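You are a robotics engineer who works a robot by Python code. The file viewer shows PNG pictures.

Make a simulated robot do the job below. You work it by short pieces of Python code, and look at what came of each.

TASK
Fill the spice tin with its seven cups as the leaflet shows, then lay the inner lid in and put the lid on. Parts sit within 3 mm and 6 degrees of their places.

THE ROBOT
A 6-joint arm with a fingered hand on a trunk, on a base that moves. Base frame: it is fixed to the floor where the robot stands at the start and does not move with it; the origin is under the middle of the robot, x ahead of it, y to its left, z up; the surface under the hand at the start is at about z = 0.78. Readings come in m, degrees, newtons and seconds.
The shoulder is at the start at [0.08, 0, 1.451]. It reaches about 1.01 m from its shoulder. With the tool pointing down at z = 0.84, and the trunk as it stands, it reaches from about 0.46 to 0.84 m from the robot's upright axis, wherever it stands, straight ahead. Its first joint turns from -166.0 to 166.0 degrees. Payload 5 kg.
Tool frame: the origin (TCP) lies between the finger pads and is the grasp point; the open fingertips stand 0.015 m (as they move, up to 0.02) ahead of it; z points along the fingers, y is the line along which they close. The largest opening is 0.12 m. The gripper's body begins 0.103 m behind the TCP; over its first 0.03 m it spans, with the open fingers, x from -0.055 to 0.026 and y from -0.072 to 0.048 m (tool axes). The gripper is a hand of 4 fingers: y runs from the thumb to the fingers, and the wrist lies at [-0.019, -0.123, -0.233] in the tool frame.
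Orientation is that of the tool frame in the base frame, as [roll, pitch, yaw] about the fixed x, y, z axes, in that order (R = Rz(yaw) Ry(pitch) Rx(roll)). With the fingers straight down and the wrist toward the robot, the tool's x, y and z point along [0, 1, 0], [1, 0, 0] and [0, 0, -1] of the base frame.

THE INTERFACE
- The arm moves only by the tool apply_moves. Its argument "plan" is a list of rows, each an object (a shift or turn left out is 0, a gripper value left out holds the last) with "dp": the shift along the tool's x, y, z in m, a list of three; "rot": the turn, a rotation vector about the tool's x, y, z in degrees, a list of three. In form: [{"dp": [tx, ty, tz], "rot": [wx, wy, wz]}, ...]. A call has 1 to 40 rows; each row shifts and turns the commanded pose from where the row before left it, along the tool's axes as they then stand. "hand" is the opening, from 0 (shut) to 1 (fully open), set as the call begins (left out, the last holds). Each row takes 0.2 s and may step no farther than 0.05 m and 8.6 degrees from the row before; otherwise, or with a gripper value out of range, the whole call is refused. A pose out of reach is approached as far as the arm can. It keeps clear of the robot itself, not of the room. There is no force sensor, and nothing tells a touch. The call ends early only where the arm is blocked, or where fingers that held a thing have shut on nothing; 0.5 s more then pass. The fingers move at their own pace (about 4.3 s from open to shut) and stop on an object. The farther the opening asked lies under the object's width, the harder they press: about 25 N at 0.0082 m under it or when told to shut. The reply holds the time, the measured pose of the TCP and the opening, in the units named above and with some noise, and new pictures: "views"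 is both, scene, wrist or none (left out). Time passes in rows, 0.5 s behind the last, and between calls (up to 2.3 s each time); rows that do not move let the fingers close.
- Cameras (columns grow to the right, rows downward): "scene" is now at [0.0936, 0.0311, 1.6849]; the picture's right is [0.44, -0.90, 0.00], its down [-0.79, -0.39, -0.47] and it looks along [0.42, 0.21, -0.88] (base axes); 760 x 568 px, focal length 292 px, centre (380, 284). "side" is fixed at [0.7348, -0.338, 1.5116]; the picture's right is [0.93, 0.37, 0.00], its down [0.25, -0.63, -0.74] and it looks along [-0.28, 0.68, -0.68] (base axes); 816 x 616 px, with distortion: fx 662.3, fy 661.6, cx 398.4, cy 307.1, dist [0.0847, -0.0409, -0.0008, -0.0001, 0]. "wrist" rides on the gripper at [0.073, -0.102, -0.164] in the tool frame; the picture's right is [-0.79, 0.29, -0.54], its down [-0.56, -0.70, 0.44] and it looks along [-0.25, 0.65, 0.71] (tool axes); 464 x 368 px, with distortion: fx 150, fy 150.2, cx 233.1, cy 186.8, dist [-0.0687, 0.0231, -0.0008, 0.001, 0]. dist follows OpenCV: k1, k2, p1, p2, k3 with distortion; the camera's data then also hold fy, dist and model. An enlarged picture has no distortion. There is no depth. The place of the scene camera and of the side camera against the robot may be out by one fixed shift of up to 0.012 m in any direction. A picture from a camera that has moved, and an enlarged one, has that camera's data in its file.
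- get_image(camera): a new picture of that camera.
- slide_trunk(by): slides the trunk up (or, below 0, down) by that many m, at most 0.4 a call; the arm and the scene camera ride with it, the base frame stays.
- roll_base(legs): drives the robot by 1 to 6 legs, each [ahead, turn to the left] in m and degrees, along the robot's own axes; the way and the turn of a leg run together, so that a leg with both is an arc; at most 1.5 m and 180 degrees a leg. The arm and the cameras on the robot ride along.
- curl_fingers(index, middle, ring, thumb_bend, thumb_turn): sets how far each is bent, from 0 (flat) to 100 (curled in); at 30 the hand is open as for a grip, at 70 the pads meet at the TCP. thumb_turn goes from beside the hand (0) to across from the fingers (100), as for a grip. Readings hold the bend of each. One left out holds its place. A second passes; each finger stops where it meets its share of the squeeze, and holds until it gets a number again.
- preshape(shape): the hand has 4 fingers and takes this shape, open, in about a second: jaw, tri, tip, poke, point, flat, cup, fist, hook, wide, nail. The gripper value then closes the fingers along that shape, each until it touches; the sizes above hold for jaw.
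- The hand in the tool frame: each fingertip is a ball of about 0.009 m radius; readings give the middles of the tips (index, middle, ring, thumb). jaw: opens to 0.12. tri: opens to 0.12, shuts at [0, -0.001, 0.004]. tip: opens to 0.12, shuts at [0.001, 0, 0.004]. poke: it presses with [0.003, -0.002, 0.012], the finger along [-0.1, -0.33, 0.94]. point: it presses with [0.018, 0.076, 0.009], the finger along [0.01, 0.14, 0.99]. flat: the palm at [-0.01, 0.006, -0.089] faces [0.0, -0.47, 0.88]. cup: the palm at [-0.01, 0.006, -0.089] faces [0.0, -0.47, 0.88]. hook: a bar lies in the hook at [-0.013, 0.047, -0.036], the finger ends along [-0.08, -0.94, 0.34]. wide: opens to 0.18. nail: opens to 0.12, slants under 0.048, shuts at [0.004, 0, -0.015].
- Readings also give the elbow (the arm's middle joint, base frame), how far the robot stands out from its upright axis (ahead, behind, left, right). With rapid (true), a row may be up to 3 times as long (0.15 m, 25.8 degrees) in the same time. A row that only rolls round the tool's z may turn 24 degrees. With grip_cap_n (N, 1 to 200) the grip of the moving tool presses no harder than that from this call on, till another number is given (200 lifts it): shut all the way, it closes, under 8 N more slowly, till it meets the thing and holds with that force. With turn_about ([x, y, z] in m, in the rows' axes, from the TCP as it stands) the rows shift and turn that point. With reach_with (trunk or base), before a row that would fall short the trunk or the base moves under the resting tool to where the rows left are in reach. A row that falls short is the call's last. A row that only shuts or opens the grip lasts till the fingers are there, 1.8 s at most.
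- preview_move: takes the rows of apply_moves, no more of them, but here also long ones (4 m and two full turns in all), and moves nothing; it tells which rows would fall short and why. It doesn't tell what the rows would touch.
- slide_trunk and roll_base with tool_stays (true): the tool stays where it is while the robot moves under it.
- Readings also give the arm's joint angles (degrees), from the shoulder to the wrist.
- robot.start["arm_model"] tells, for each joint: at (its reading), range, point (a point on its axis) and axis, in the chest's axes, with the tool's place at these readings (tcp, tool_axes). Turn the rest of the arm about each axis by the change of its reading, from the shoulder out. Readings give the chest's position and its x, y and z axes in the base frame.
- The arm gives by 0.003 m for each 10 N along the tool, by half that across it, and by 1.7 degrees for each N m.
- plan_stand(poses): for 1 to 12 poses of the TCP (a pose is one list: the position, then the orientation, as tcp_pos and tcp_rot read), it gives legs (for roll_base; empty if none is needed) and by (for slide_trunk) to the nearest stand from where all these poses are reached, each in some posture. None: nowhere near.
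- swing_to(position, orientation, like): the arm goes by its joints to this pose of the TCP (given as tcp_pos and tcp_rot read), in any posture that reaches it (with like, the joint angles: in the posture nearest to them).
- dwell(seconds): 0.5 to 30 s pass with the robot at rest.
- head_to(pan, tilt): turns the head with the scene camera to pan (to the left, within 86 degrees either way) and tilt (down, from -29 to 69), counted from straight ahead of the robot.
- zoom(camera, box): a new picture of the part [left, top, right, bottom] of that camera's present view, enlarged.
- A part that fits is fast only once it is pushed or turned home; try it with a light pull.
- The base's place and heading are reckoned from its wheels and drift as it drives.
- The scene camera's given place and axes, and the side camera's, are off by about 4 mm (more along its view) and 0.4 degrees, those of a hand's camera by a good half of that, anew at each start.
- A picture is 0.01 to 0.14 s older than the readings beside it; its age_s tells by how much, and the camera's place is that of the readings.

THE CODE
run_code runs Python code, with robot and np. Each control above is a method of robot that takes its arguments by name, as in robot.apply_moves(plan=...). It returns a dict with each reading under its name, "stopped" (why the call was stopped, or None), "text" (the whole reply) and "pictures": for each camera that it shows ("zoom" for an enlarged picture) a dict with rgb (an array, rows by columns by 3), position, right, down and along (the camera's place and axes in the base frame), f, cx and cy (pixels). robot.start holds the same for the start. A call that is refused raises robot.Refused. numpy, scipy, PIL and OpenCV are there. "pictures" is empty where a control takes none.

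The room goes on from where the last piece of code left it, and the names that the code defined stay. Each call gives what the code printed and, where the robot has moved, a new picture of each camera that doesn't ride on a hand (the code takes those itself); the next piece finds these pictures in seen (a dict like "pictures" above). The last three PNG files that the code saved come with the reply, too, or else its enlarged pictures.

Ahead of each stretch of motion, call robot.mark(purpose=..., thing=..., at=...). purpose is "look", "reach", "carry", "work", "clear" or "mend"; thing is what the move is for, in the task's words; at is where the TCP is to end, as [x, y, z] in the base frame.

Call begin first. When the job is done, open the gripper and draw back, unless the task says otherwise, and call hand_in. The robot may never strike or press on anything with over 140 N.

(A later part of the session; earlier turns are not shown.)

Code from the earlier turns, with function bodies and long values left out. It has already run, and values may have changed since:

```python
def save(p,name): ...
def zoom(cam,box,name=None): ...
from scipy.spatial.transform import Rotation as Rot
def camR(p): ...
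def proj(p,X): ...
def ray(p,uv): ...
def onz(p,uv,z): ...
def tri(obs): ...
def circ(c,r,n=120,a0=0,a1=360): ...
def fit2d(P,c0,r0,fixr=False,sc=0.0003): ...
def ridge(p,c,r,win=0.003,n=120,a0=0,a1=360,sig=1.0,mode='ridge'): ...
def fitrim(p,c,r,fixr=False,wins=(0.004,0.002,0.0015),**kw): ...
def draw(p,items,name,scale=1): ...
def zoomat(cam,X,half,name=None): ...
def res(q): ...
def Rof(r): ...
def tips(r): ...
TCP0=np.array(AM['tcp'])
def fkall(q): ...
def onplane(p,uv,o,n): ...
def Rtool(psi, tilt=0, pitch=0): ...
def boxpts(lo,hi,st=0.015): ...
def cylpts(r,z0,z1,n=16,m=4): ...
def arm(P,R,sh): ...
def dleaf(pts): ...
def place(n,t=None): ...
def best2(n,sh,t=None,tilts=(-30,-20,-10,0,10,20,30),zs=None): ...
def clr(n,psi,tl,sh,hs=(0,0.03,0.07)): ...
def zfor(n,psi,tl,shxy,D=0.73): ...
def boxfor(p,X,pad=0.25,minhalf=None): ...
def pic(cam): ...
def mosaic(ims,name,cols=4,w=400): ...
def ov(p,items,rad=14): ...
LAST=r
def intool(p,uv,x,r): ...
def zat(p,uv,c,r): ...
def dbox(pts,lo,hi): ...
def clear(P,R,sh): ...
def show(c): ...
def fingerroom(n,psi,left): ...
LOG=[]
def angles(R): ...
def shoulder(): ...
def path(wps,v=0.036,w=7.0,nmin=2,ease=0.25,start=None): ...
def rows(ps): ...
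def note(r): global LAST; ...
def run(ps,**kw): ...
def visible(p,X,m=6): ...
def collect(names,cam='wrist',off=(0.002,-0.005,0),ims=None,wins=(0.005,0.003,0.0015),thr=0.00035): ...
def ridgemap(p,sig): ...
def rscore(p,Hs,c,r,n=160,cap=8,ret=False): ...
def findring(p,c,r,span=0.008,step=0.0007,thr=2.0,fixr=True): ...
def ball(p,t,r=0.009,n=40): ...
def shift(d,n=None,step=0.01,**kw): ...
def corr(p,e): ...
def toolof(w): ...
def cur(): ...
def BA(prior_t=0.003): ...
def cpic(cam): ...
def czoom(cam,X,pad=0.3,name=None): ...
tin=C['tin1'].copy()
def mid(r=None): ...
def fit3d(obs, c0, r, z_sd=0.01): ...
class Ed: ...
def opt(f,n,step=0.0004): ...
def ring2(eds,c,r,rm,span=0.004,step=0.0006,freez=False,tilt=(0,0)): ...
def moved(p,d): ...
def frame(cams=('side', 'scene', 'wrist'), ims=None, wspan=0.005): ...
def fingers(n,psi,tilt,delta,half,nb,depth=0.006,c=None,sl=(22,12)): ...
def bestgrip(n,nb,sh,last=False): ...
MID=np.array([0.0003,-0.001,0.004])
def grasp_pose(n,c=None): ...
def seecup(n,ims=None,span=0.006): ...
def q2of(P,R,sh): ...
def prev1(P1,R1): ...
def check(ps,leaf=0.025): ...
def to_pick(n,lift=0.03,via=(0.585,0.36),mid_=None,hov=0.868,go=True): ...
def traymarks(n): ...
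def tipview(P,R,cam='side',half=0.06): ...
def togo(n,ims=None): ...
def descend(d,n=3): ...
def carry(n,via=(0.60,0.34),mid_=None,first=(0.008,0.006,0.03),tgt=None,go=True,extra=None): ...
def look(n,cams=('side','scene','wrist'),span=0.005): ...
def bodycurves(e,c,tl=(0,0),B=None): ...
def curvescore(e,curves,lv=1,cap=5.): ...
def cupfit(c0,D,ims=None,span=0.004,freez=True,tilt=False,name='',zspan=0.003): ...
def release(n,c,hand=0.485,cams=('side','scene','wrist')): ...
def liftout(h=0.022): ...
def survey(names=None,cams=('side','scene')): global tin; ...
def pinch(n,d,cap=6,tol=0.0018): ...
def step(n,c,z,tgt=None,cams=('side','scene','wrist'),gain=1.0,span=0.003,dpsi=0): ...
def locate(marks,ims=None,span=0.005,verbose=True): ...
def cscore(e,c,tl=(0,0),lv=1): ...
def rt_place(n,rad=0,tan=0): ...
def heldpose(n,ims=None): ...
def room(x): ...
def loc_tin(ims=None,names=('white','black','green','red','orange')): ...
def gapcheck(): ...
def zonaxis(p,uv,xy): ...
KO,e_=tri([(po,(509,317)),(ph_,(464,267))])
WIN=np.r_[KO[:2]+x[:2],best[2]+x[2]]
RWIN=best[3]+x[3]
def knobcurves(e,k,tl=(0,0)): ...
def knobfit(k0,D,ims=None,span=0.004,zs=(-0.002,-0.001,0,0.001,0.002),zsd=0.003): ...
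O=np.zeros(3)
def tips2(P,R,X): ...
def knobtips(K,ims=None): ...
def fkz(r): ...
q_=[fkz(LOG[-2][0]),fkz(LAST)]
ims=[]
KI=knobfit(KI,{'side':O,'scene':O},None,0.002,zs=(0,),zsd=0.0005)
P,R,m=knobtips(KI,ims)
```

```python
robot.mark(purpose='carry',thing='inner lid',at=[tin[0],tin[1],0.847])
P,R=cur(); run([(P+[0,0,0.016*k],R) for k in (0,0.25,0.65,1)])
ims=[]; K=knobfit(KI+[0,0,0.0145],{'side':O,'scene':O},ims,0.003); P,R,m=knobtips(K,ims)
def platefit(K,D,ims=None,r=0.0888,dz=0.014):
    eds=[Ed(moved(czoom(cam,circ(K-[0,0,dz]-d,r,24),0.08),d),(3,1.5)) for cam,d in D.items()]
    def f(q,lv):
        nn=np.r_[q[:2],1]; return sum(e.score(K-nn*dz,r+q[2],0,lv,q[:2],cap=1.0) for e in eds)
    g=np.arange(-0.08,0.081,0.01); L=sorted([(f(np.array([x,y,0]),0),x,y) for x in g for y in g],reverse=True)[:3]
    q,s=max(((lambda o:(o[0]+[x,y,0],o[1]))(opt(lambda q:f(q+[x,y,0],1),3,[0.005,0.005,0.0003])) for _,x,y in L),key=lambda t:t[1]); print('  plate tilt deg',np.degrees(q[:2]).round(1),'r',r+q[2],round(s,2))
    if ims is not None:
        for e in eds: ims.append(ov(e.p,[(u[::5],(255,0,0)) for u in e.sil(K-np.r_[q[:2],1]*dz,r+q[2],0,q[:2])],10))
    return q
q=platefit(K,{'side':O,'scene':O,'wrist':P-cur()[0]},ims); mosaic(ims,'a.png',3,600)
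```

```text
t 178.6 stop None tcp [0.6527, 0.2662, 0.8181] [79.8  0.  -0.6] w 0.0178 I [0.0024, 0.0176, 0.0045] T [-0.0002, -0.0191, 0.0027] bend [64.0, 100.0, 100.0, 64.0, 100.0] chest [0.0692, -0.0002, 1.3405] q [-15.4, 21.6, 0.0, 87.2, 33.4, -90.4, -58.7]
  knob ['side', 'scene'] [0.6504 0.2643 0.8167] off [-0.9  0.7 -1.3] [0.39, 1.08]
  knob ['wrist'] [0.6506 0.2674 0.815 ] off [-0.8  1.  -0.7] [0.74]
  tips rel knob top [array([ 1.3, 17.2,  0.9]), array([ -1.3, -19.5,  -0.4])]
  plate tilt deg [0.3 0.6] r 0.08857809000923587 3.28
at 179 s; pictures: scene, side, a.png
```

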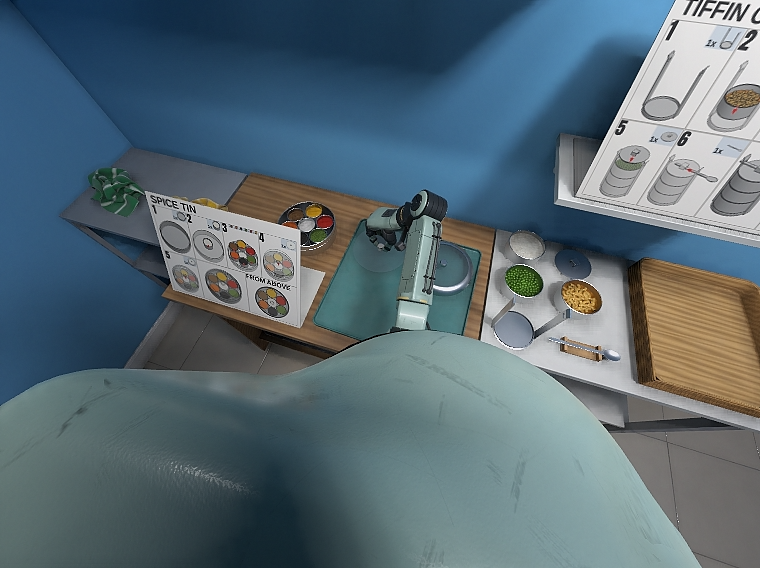

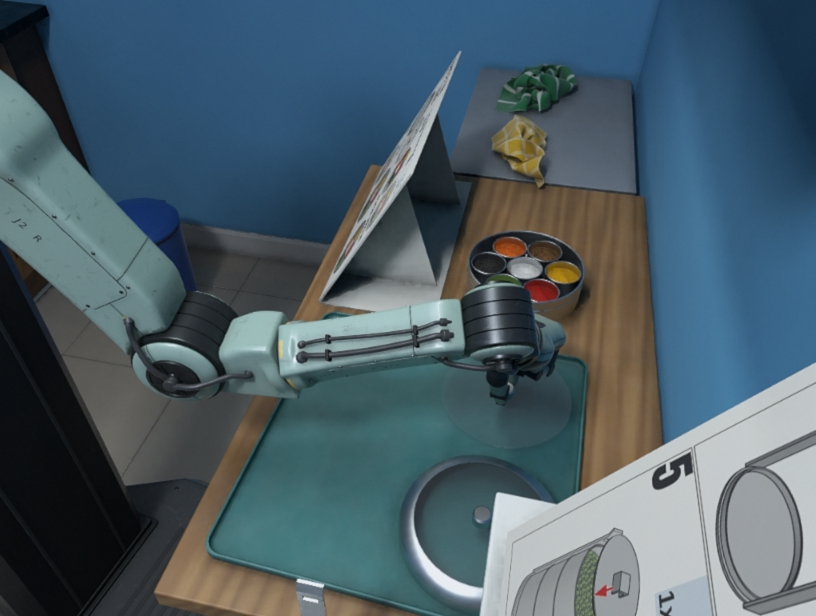

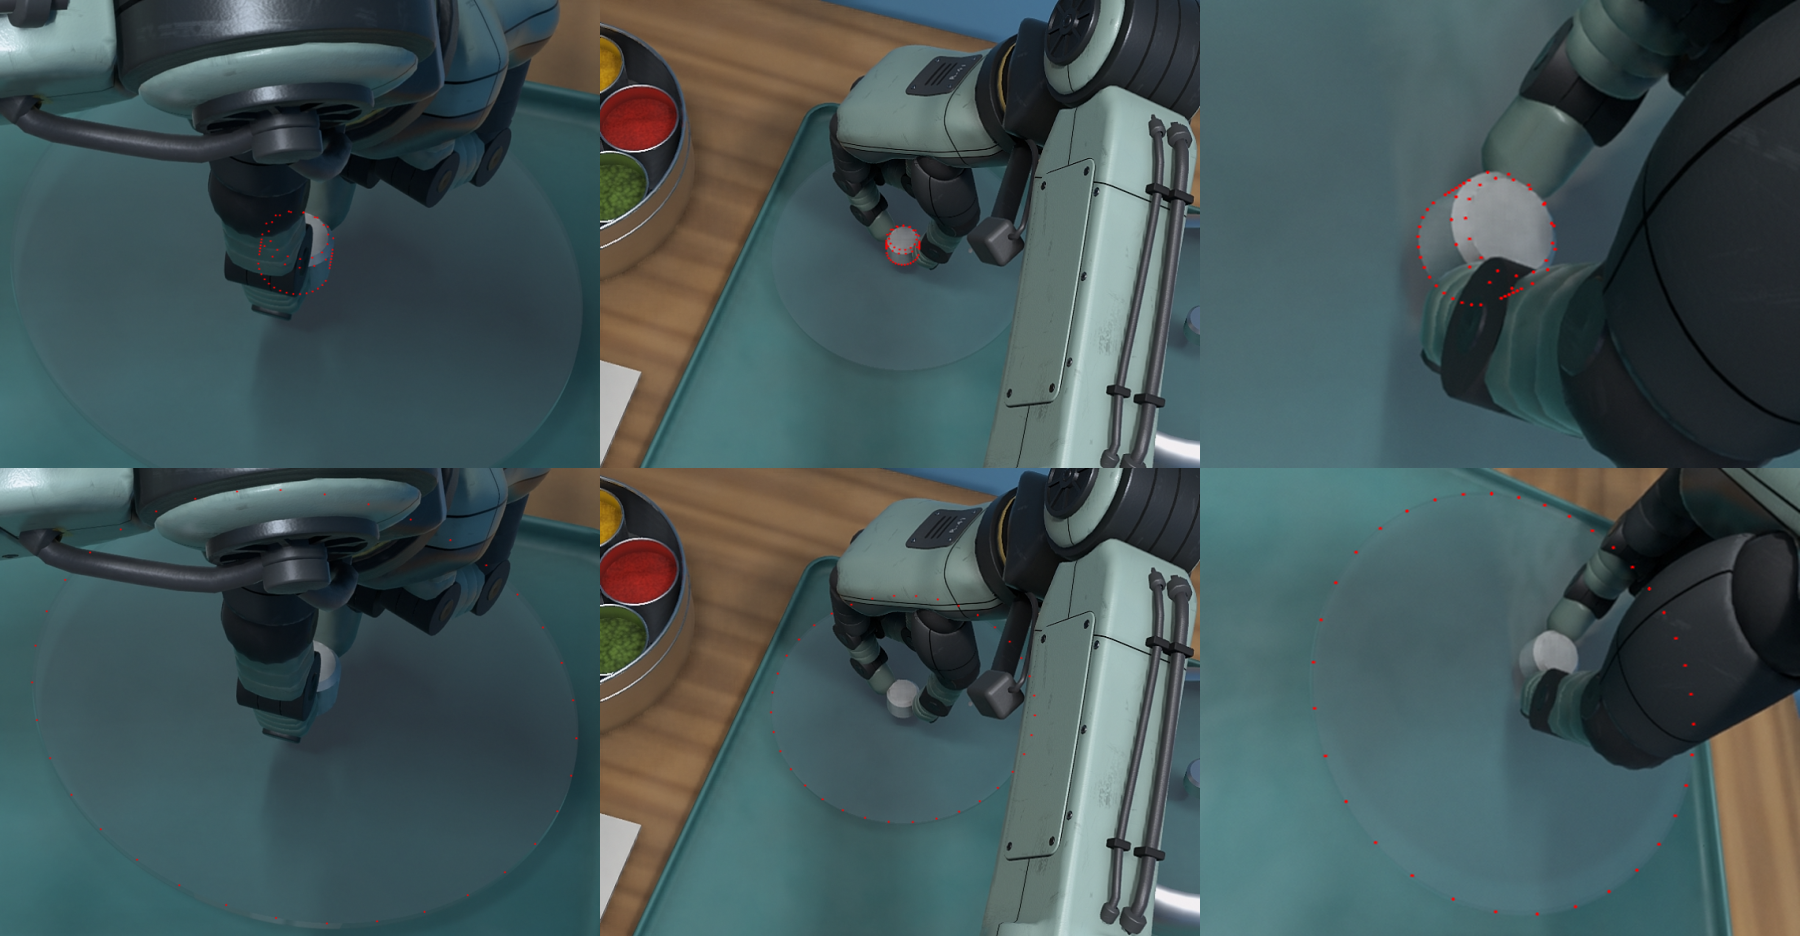

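```python
P,R=cur(); a=angles(R); Q=P+(np.r_[tin[:2],0.857]-K)+[0,0.0015,0]
ps=path([[P[0]-0.003,P[1]+0.03,Q[2]+0.006,81,a[1],a[2]],[Q[0]+0.002,Q[1]-0.012,Q[2]+0.010,88,a[1],a[2]],[*Q,88,a[1],a[2]]],v=0.03)
def lidlook(K0,span=0.004):
    ims=[]; D=frame(('side','scene','wrist'),None,0.007); K=knobfit(K0,{k:D[k] for k in ('side','scene')},ims,span); P,R,m=knobtips(K+[0,0.002,0],ims)
    platefit(K,D,ims); print('  knob - tin centre mm',((K-tin)*1e3).round(1)); mosaic(ims,'a.png',3,600); return K
if check(ps): run(ps); K=lidlook(np.r_[tin[:2],0.857])
```

```text
13 rows leaf 48 axis 103 shelf 191 tiffin 155 table 86 cups 73 wall 136 q6 94 D 582 Dmax 667 | every row is in reach
t 181.5 stop None tcp [0.6126, 0.5142, 0.8595] [88.2 -0.1 -0.5] w 0.0183 I [0.0024, 0.0176, 0.0045] T [0.0005, -0.0188, 0.0028] bend [64.0, 100.0, 100.0, 64.0, 100.0] chest [0.0691, -0.0001, 1.3405] q [-38.9, 37.4, 0.0, 67.3, 28.0, -79.5, -48.2]
  side tin [-0.1  0.4  0. ] 1.28
  scene tin [-0.4  0.2  0. ] 0.64
  wrist tin [-0.3  4.2  0.4] 1.21
  knob ['side', 'scene'] [0.611  0.5094 0.8581] off [-2.  -2.3  1.1] [0.23, 0.79]
  knob ['wrist'] [0.6114 0.5146 0.8559] off [-0.6  1.2 -1.2] [0.68]
  tips rel knob top [array([ 0.9, 17.4,  1.7]), array([ -1. , -19. ,   0.3])]
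  plate tilt deg [-0.   1.4] r 0.08851850376597631 4.2
  knob - tin centre mm [-2.  -2.3 22.6]
at 182 s; pictures: scene, side, a.png
```

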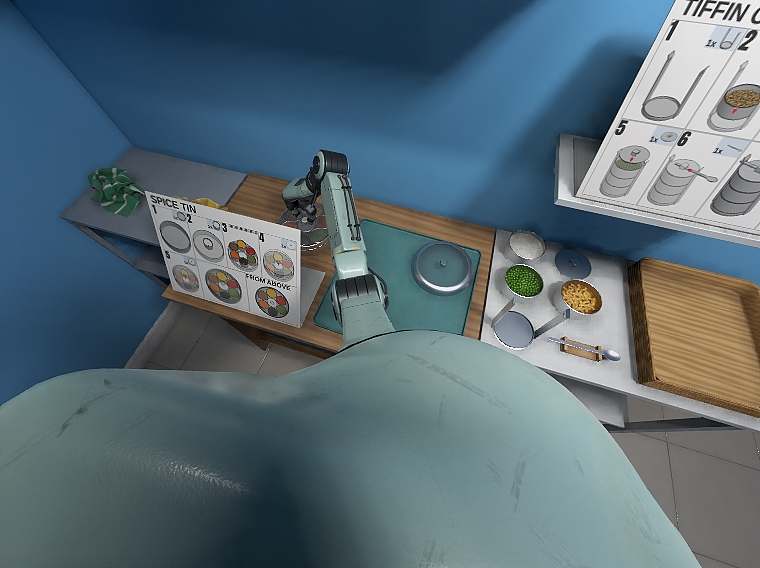

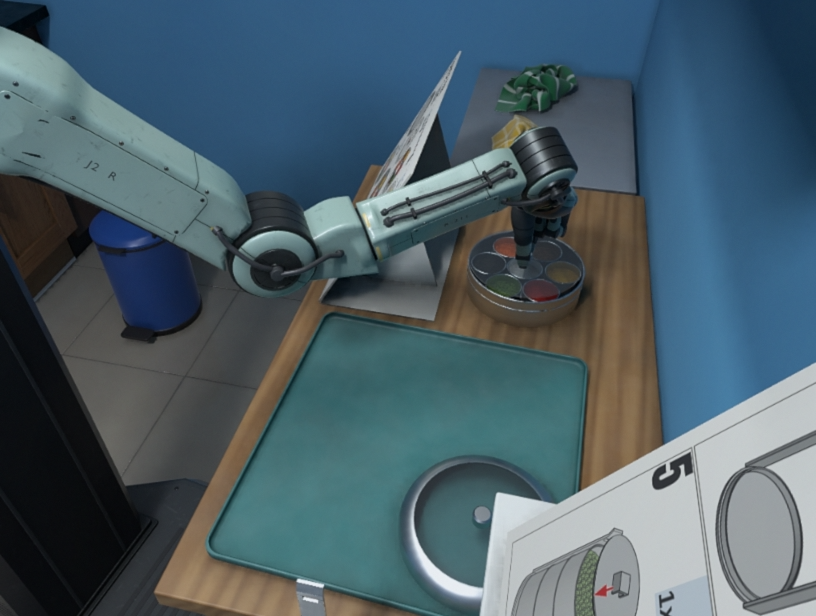

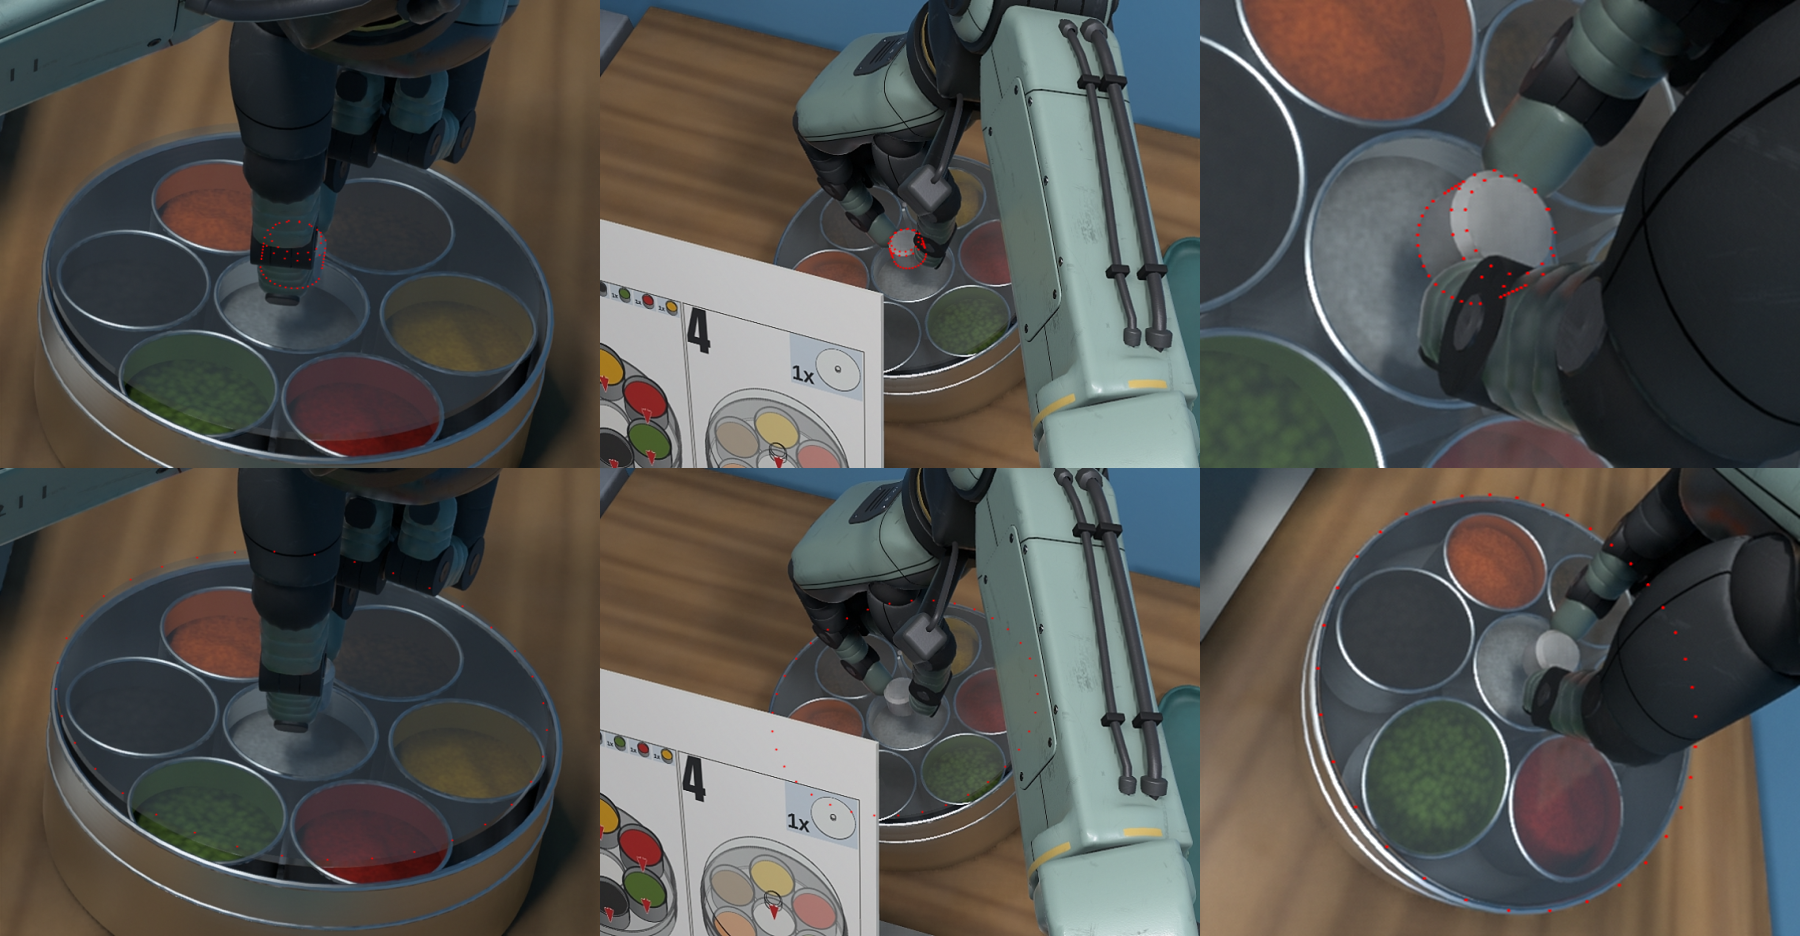

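```python
def lidfit(K0,r=0.0885,dz=0.014,cap=1.0,span=0.003,wk=1.0,D=None):
    ims=[]; D=D or frame(('side','scene','wrist'),None,0.007)
    ek={cam:Ed(moved(czoom(cam,circ(K0-d,0.03,12),0.05),d),(2.0,1.0)) for cam,d in D.items()}
    ep={cam:Ed(moved(czoom(cam,circ(K0-[0,0,dz]-d,0.095,24),0.05),d),(2.5,1.2)) for cam,d in D.items()}
    def f(q,lv=1):
        K=K0+q[:3]; nn=np.r_[q[3:5],1]
        return wk*sum(curvescore(e,knobcurves(e,K,q[3:5]),lv) for e in ek.values())+sum(e.score(K-nn*dz,r,0,lv,q[3:5],cap=cap) for e in ep.values())
    g=np.arange(-span,span+1e-9,0.001); L=sorted([np.array([x,y,z,0,t]) for x in g for y in g for z in (-0.002,-0.001,0,0.001,0.002) for t in (0,0.015)],key=lambda q:-f(q))[:5]; res=[]
    for q in L:
        d,s=opt(lambda x:f(q+x),5,[0.0004]*3+[0.005]*2); res.append((s,q+d))
    res.sort(key=lambda t:-t[0]); q=res[0][1]; K=K0+q[:3]
    for s,x in res[:3]: print('  lid centre - tin',((K0+x[:3]-np.r_[x[3:5],0]*dz-tin)*1e3).round(1),'knob z %.4f'%(K0[2]+x[2]),'tilt',np.degrees(x[3:5]).round(1),round(s,2))
    for e in ek.values(): ims.append(ov(e.p,[(u[::4],(255,0,0)) for u in knobcurves(e,K,q[3:5])],10))
    for e in ep.values(): ims.append(ov(e.p,[(u[::5],(255,0,0)) for u in e.sil(K-np.r_[q[3:5],1]*dz,r,0,q[3:5])],12))
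    mosaic(ims,'a.png',len(D),600); return K-np.r_[q[3:5],0]*dz,q[3:5]
K,tl=lidfit(K,wk=2.0,span=0.002)
P,R=cur(); d=np.r_[(tin-K)[:2]*0.9,0.8552-K[2]]; print(d)
if np.linalg.norm(d[:2])<0.005:
    run([(P,R),(P+d*[1,1,0.4],R),(P+d,R)]); K,tl=lidfit(K+d,wk=2.0,span=0.002)
```

```text
side tin [-0.1  0.4  0. ] 1.28
  scene tin [-0.2  0.1  0. ] 0.64
  wrist tin [-0.3  4.2  0.4] 1.22
  lid centre - tin [-1.8 -2.3 21.4] knob z 0.8569 tilt [-0.  -0.3] 7.37
  lid centre - tin [-1.9 -2.3 21.4] knob z 0.8569 tilt [-0.  -0.3] 7.37
  lid centre - tin [-1.8 -2.2 21.3] knob z 0.8569 tilt [-0.1 -0.3] 7.37
[ 0.0017  0.0021 -0.0017]
t 182.2 stop None tcp [0.615, 0.5157, 0.8572] [88.2 -0.1 -0.6] w 0.0183 I [0.0024, 0.0176, 0.0045] T [0.0005, -0.0188, 0.0028] bend [64.0, 100.0, 100.0, 64.0, 100.0] chest [0.0691, -0.0, 1.3405] q [-38.9, 37.9, 0.0, 66.1, 28.1, -78.8, -48.5]
  side tin [-0.1  0.4  0. ] 1.3
  scene tin [-0.5  0.2  0. ] 0.65
  wrist tin [-0.1  4.6  1.1] 1.25
  lid centre - tin [ 0.5 -0.4 20.2] knob z 0.8557 tilt [-0.1 -0.4] 6.88
  lid centre - tin [ 0.5 -0.3 20.1] knob z 0.8557 tilt [-0.2 -0.4] 6.88
  lid centre - tin [ 0.5 -0.3 20.1] knob z 0.8557 tilt [-0.2 -0.4] 6.88
at 182 s; pictures: scene, side, a.png
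```

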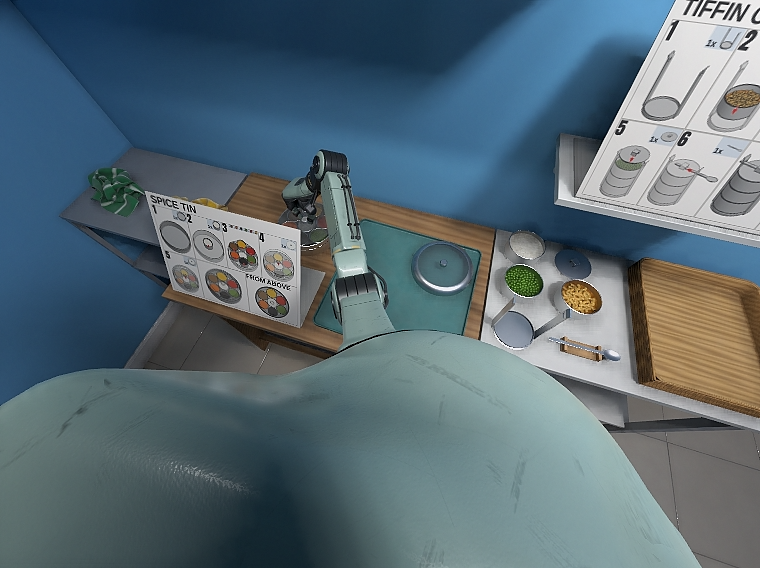

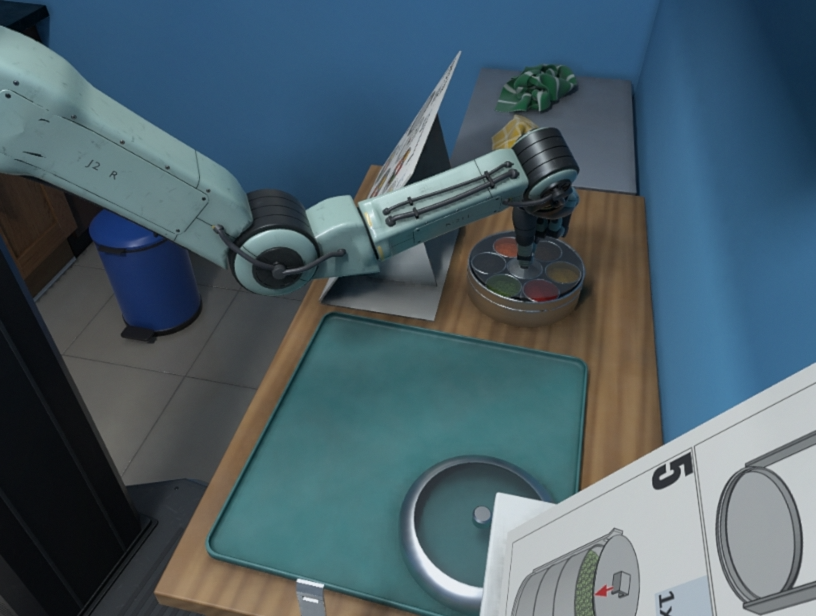

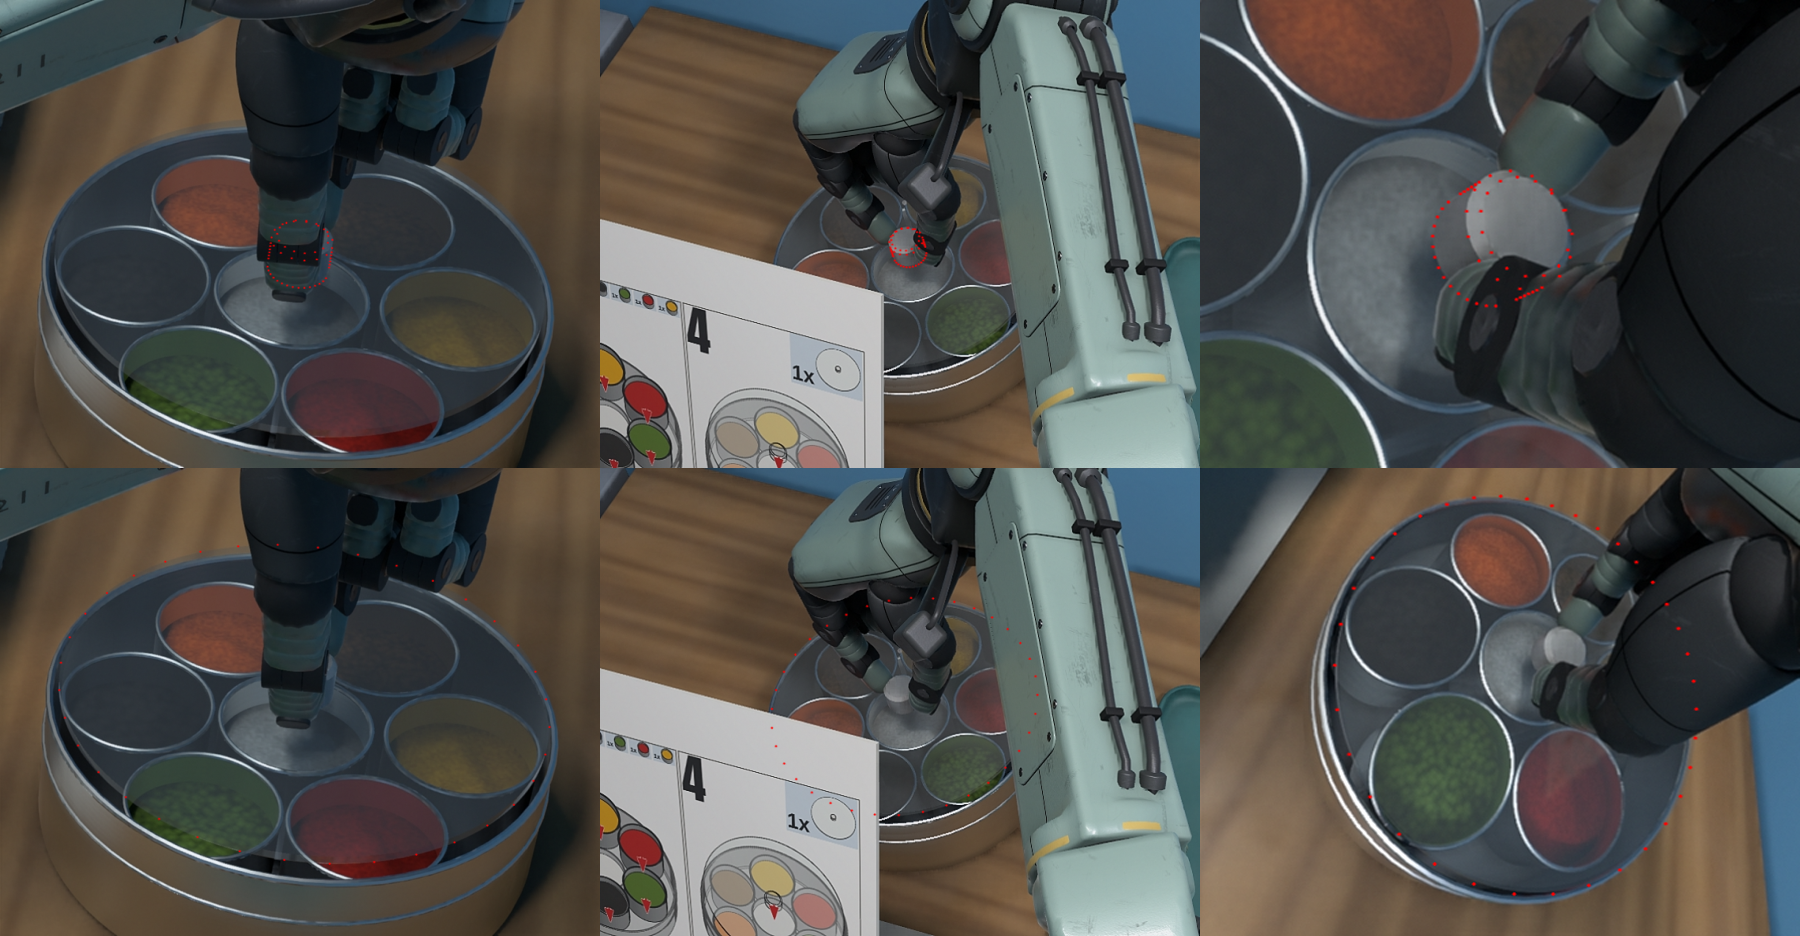

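```python
import inspect
print(K,tin,cur())
```

```text
[0.6135 0.5113 0.8557] [0.613  0.5117 0.8355] (array([0.6156, 0.517 , 0.8576]), array([[-0.9994,  0.0338, -0.0002],
       [ 0.0338,  0.9994,  0.0103],
       [ 0.0005,  0.0103, -0.9999]]))
at 182 s; pictures: none, as the robot has not moved
```

```python
P,R=cur()
d=np.array([-0.0003,0.0003,-0.0105])
robot.mark(purpose='carry',thing='inner lid',at=(P+d).tolist())
descend(d,4)
Kn,tl=lidfit(K+d,wk=2.0,span=0.002); print(Kn,tl)
```

```text
t 183.4 stop None tcp [0.616, 0.5154, 0.8475] [88.2  0.1 -0.7] w 0.0183 I [0.0024, 0.0176, 0.0045] T [0.0005, -0.0188, 0.0028] bend [64.0, 100.0, 100.0, 64.0, 100.0] chest [0.069, -0.0002, 1.3405] q [-38.9, 37.6, 0.0, 65.0, 28.3, -77.5, -49.2]
  side tin [-0.   0.4  0. ] 1.21
  scene tin [-0.6  0.3  0. ] 0.67
  wrist tin [ 1.4  5.2 -2.3] 1.35
  lid centre - tin [-0.1  0.4 11. ] knob z 0.8466 tilt [-0.   0.2] 7.64
  lid centre - tin [-0.1  0.4 11. ] knob z 0.8466 tilt [-0.   0.2] 7.64
  lid centre - tin [-0.1  0.3 11.1] knob z 0.8467 tilt [-0.   0.3] 7.63
[0.6129 0.5121 0.8466] [-0.0007  0.0043]
at 183 s; pictures: scene, side, a.png
```

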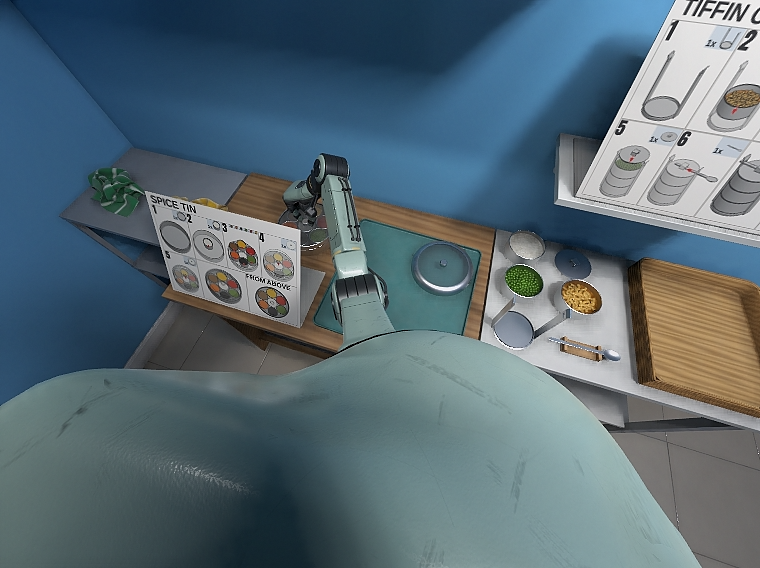

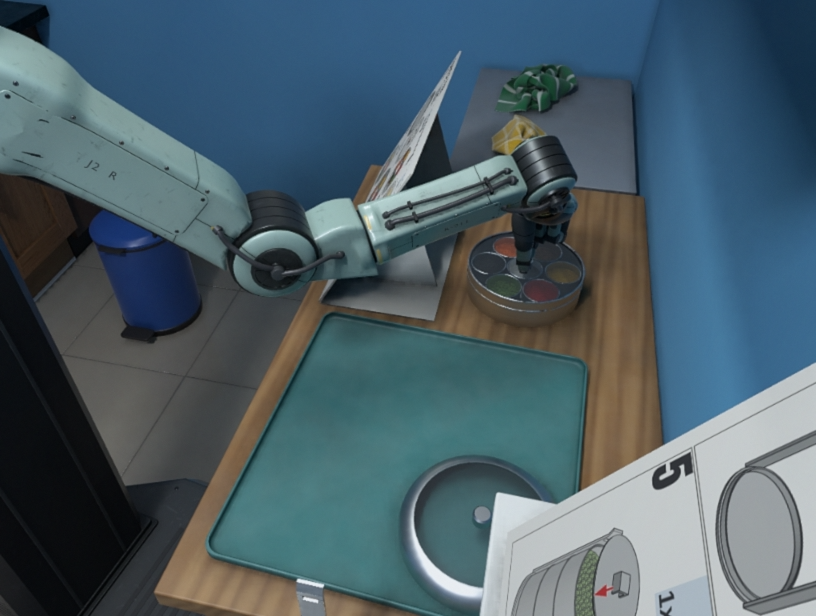

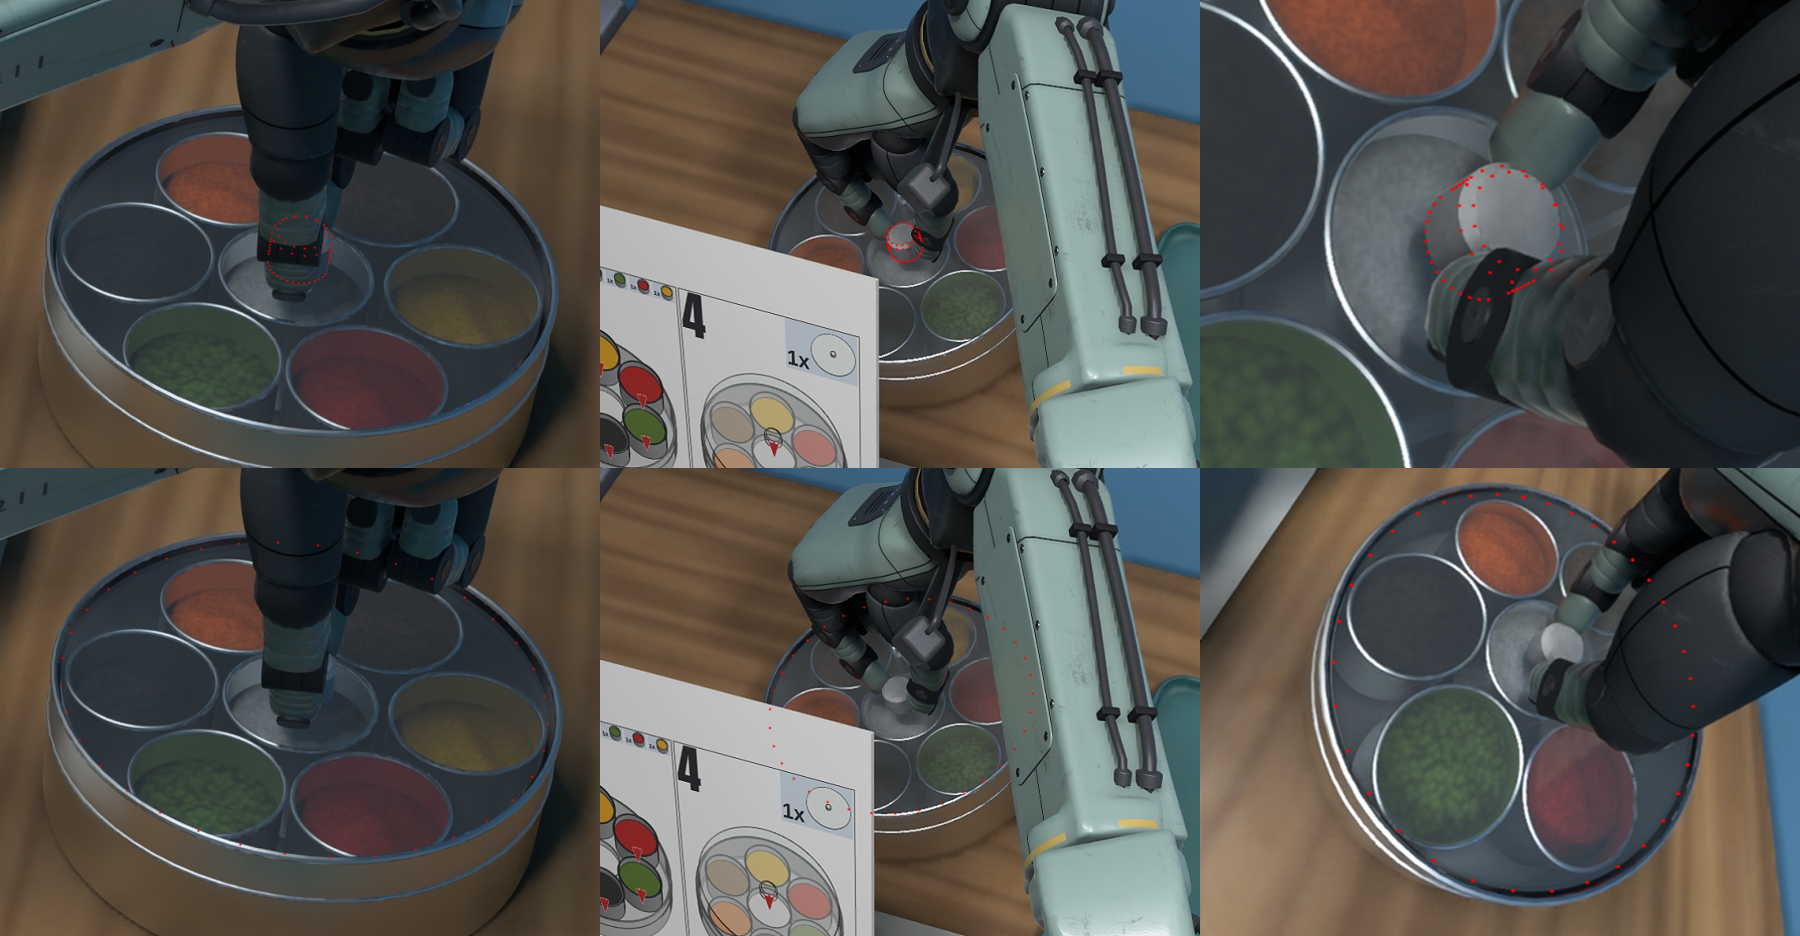

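```python
K=Kn
shift([0,0,-0.0016],1)
Kn,tl=lidfit(K+[0,0,-0.001],wk=2.0,span=0.001); print(Kn,tl)
print(KO,WIN,RWIN,MID,O)
ims=[]
ko=knobfit(KO,{'side':O,'scene':O},ims,0.003)
mosaic(ims,'b.png',2,700)
```

```text
t 183.9 stop None tcp [0.6162, 0.5156, 0.8474] [88.2  0.1 -0.7] w 0.0182 I [0.0027, 0.0154, 0.0046] T [0.0005, -0.0188, 0.0028] bend [64.0, 100.0, 100.0, 63.0, 100.0] chest [0.0686, -0.0006, 1.3406] q [-38.9, 37.7, 0.0, 64.7, 28.3, -77.3, -49.3]
  side tin [-0.   0.4  0. ] 1.2
  scene tin [-0.6  0.3  0. ] 0.66
  wrist tin [ 0.7  5.6 -3.3] 1.37
  lid centre - tin [ 0.  -0.  11.4] knob z 0.8469 tilt [-0.1  0.2] 7.68
  lid centre - tin [ 0.  -0.  11.4] knob z 0.8469 tilt [-0.1  0.2] 7.68
  lid centre - tin [ 0.  -0.  11.4] knob z 0.8469 tilt [-0.1  0.2] 7.68
[0.613  0.5116 0.8469] [-0.0018  0.0035]
[0.6746 0.0646 0.8259] [0.6744 0.0638 0.813 ] 0.07738213600558243 [ 0.0003 -0.001   0.004 ] [0. 0. 0.]
  knob ['side', 'scene'] [0.6748 0.0638 0.8267] off [ 0.2 -0.8  0.8] [1.11, 0.77]
at 184 s; pictures: scene, side, a.png, b.png
```

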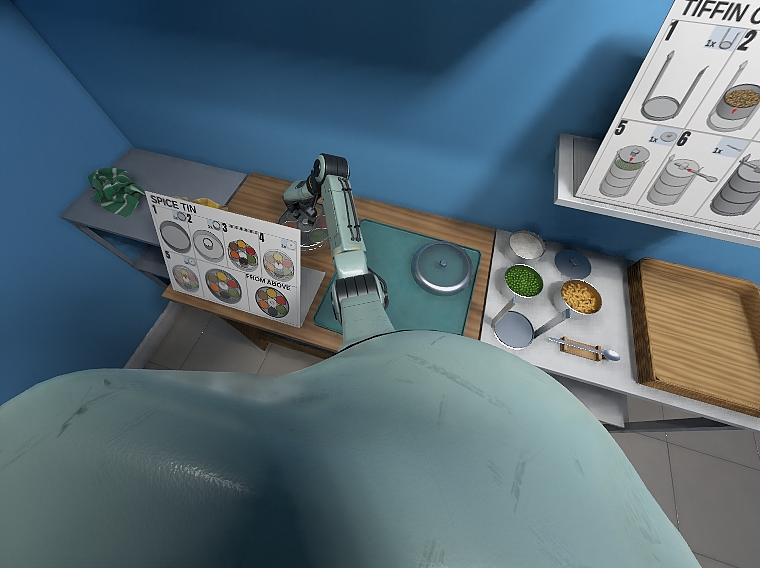

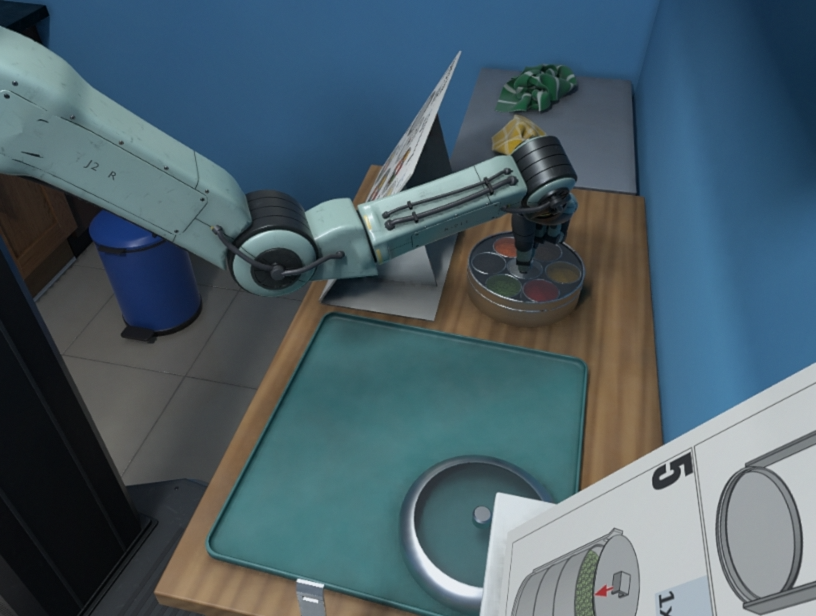

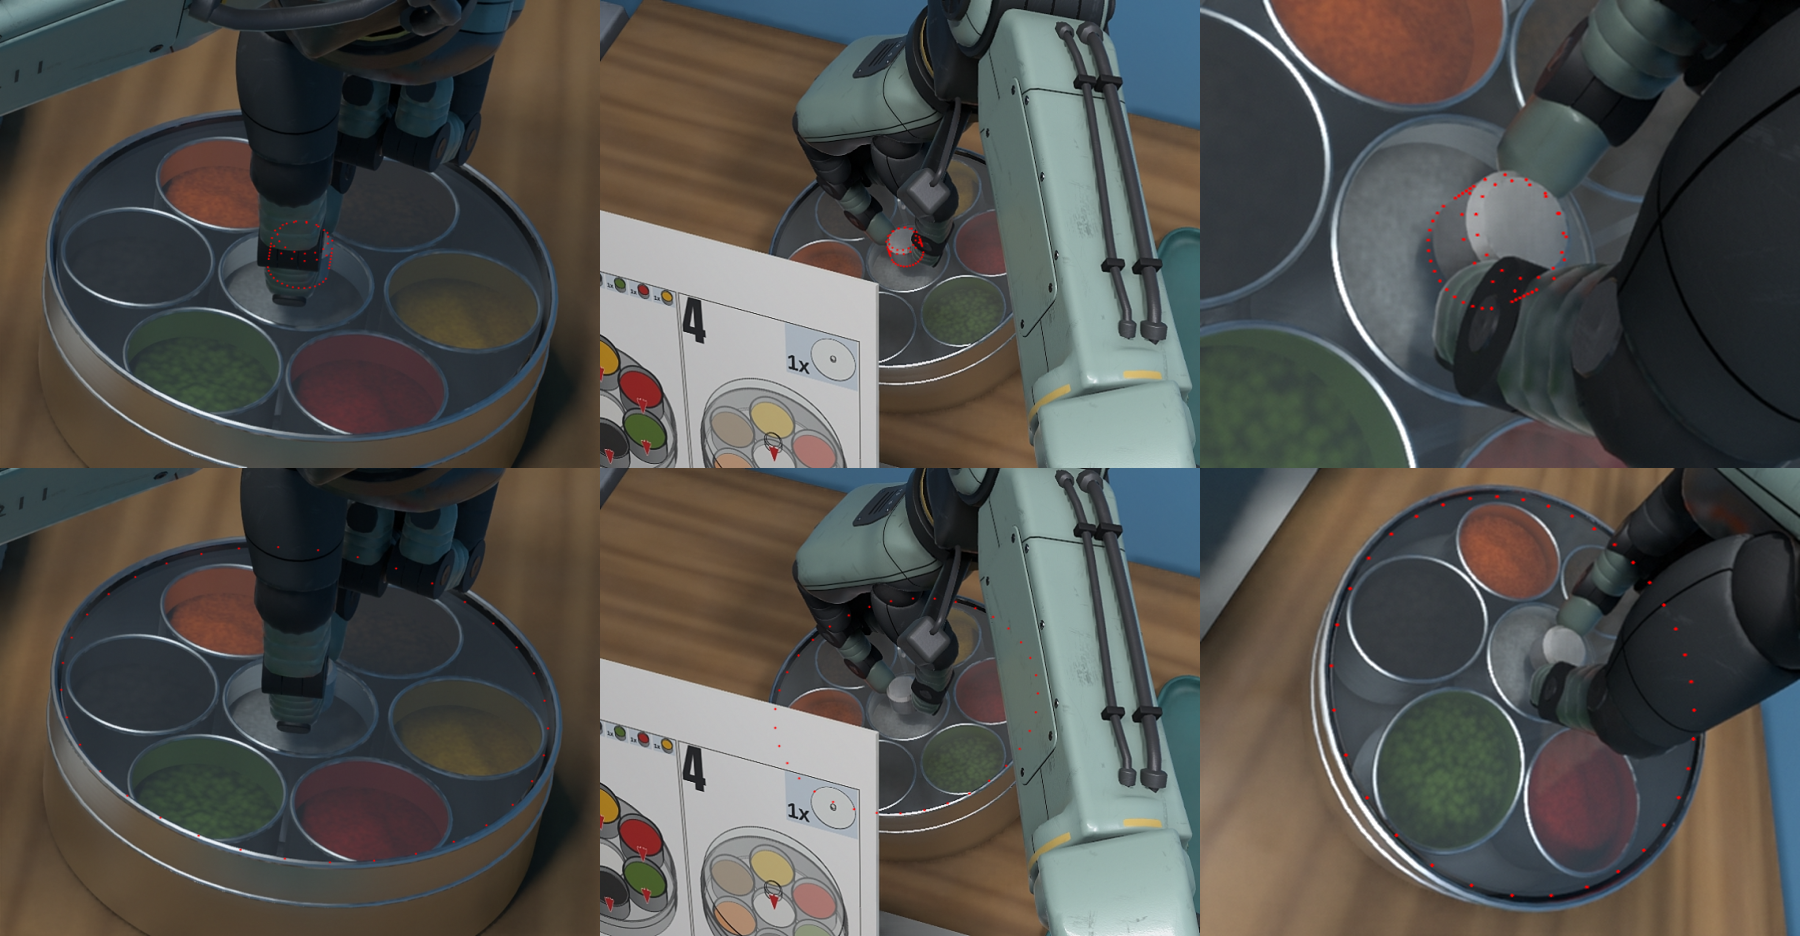

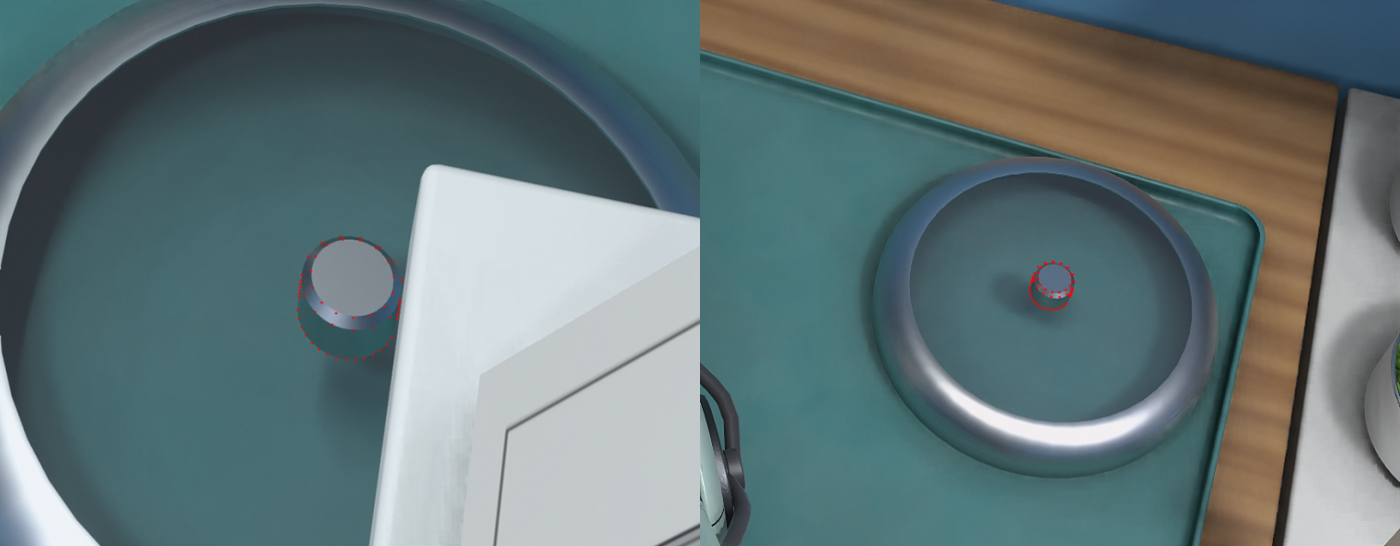

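```python
KI=Kn.copy()
P,R=cur()
for psi in (0,15,25,35,45,60):
    L_=Rtool(psi); T=np.r_[0.6746,0.0640,0.8263]-L_@MID
    ps=path([[P[0],P[1],P[2]+0.025,88,0,-0.6],[0.625,0.42,0.90,80,0,-0.5],[0.65,0.22,0.895,psi+(88-psi)*0.3,0,-0.5],[T[0],T[1],T[2]+0.028,psi,0,-0.5]])
    print(psi,check(ps))
```

```text
22 rows leaf 45 axis 101 shelf 149 tiffin 92 table 112 cups 78 wall 135 q6 91 D 466 Dmax 674 | every row is in reach
0 True
20 rows leaf 46 axis 101 shelf 124 tiffin 88 table 112 cups 78 wall 135 q6 91 D 472 Dmax 674 | every row is in reach
15 True
19 rows leaf 46 axis 101 shelf 105 tiffin 79 table 112 cups 74 wall 135 q6 92 D 480 Dmax 674 | every row is in reach
25 True
19 rows leaf 46 axis 101 shelf 85 tiffin 71 table 111 cups 73 wall 135 q6 93 D 491 Dmax 674 | every row is in reach
35 True
19 rows leaf 46 axis 101 shelf 64 tiffin 65 table 112 cups 75 wall 135 q6 95 D 504 Dmax 674 | every row is in reach
45 True
19 rows leaf 46 axis 101 shelf 36 tiffin 61 table 115 cups 81 wall 135 q6 99 D 525 Dmax 674 | every row is in reach
60 True
at 184 s; pictures: scene, side
```

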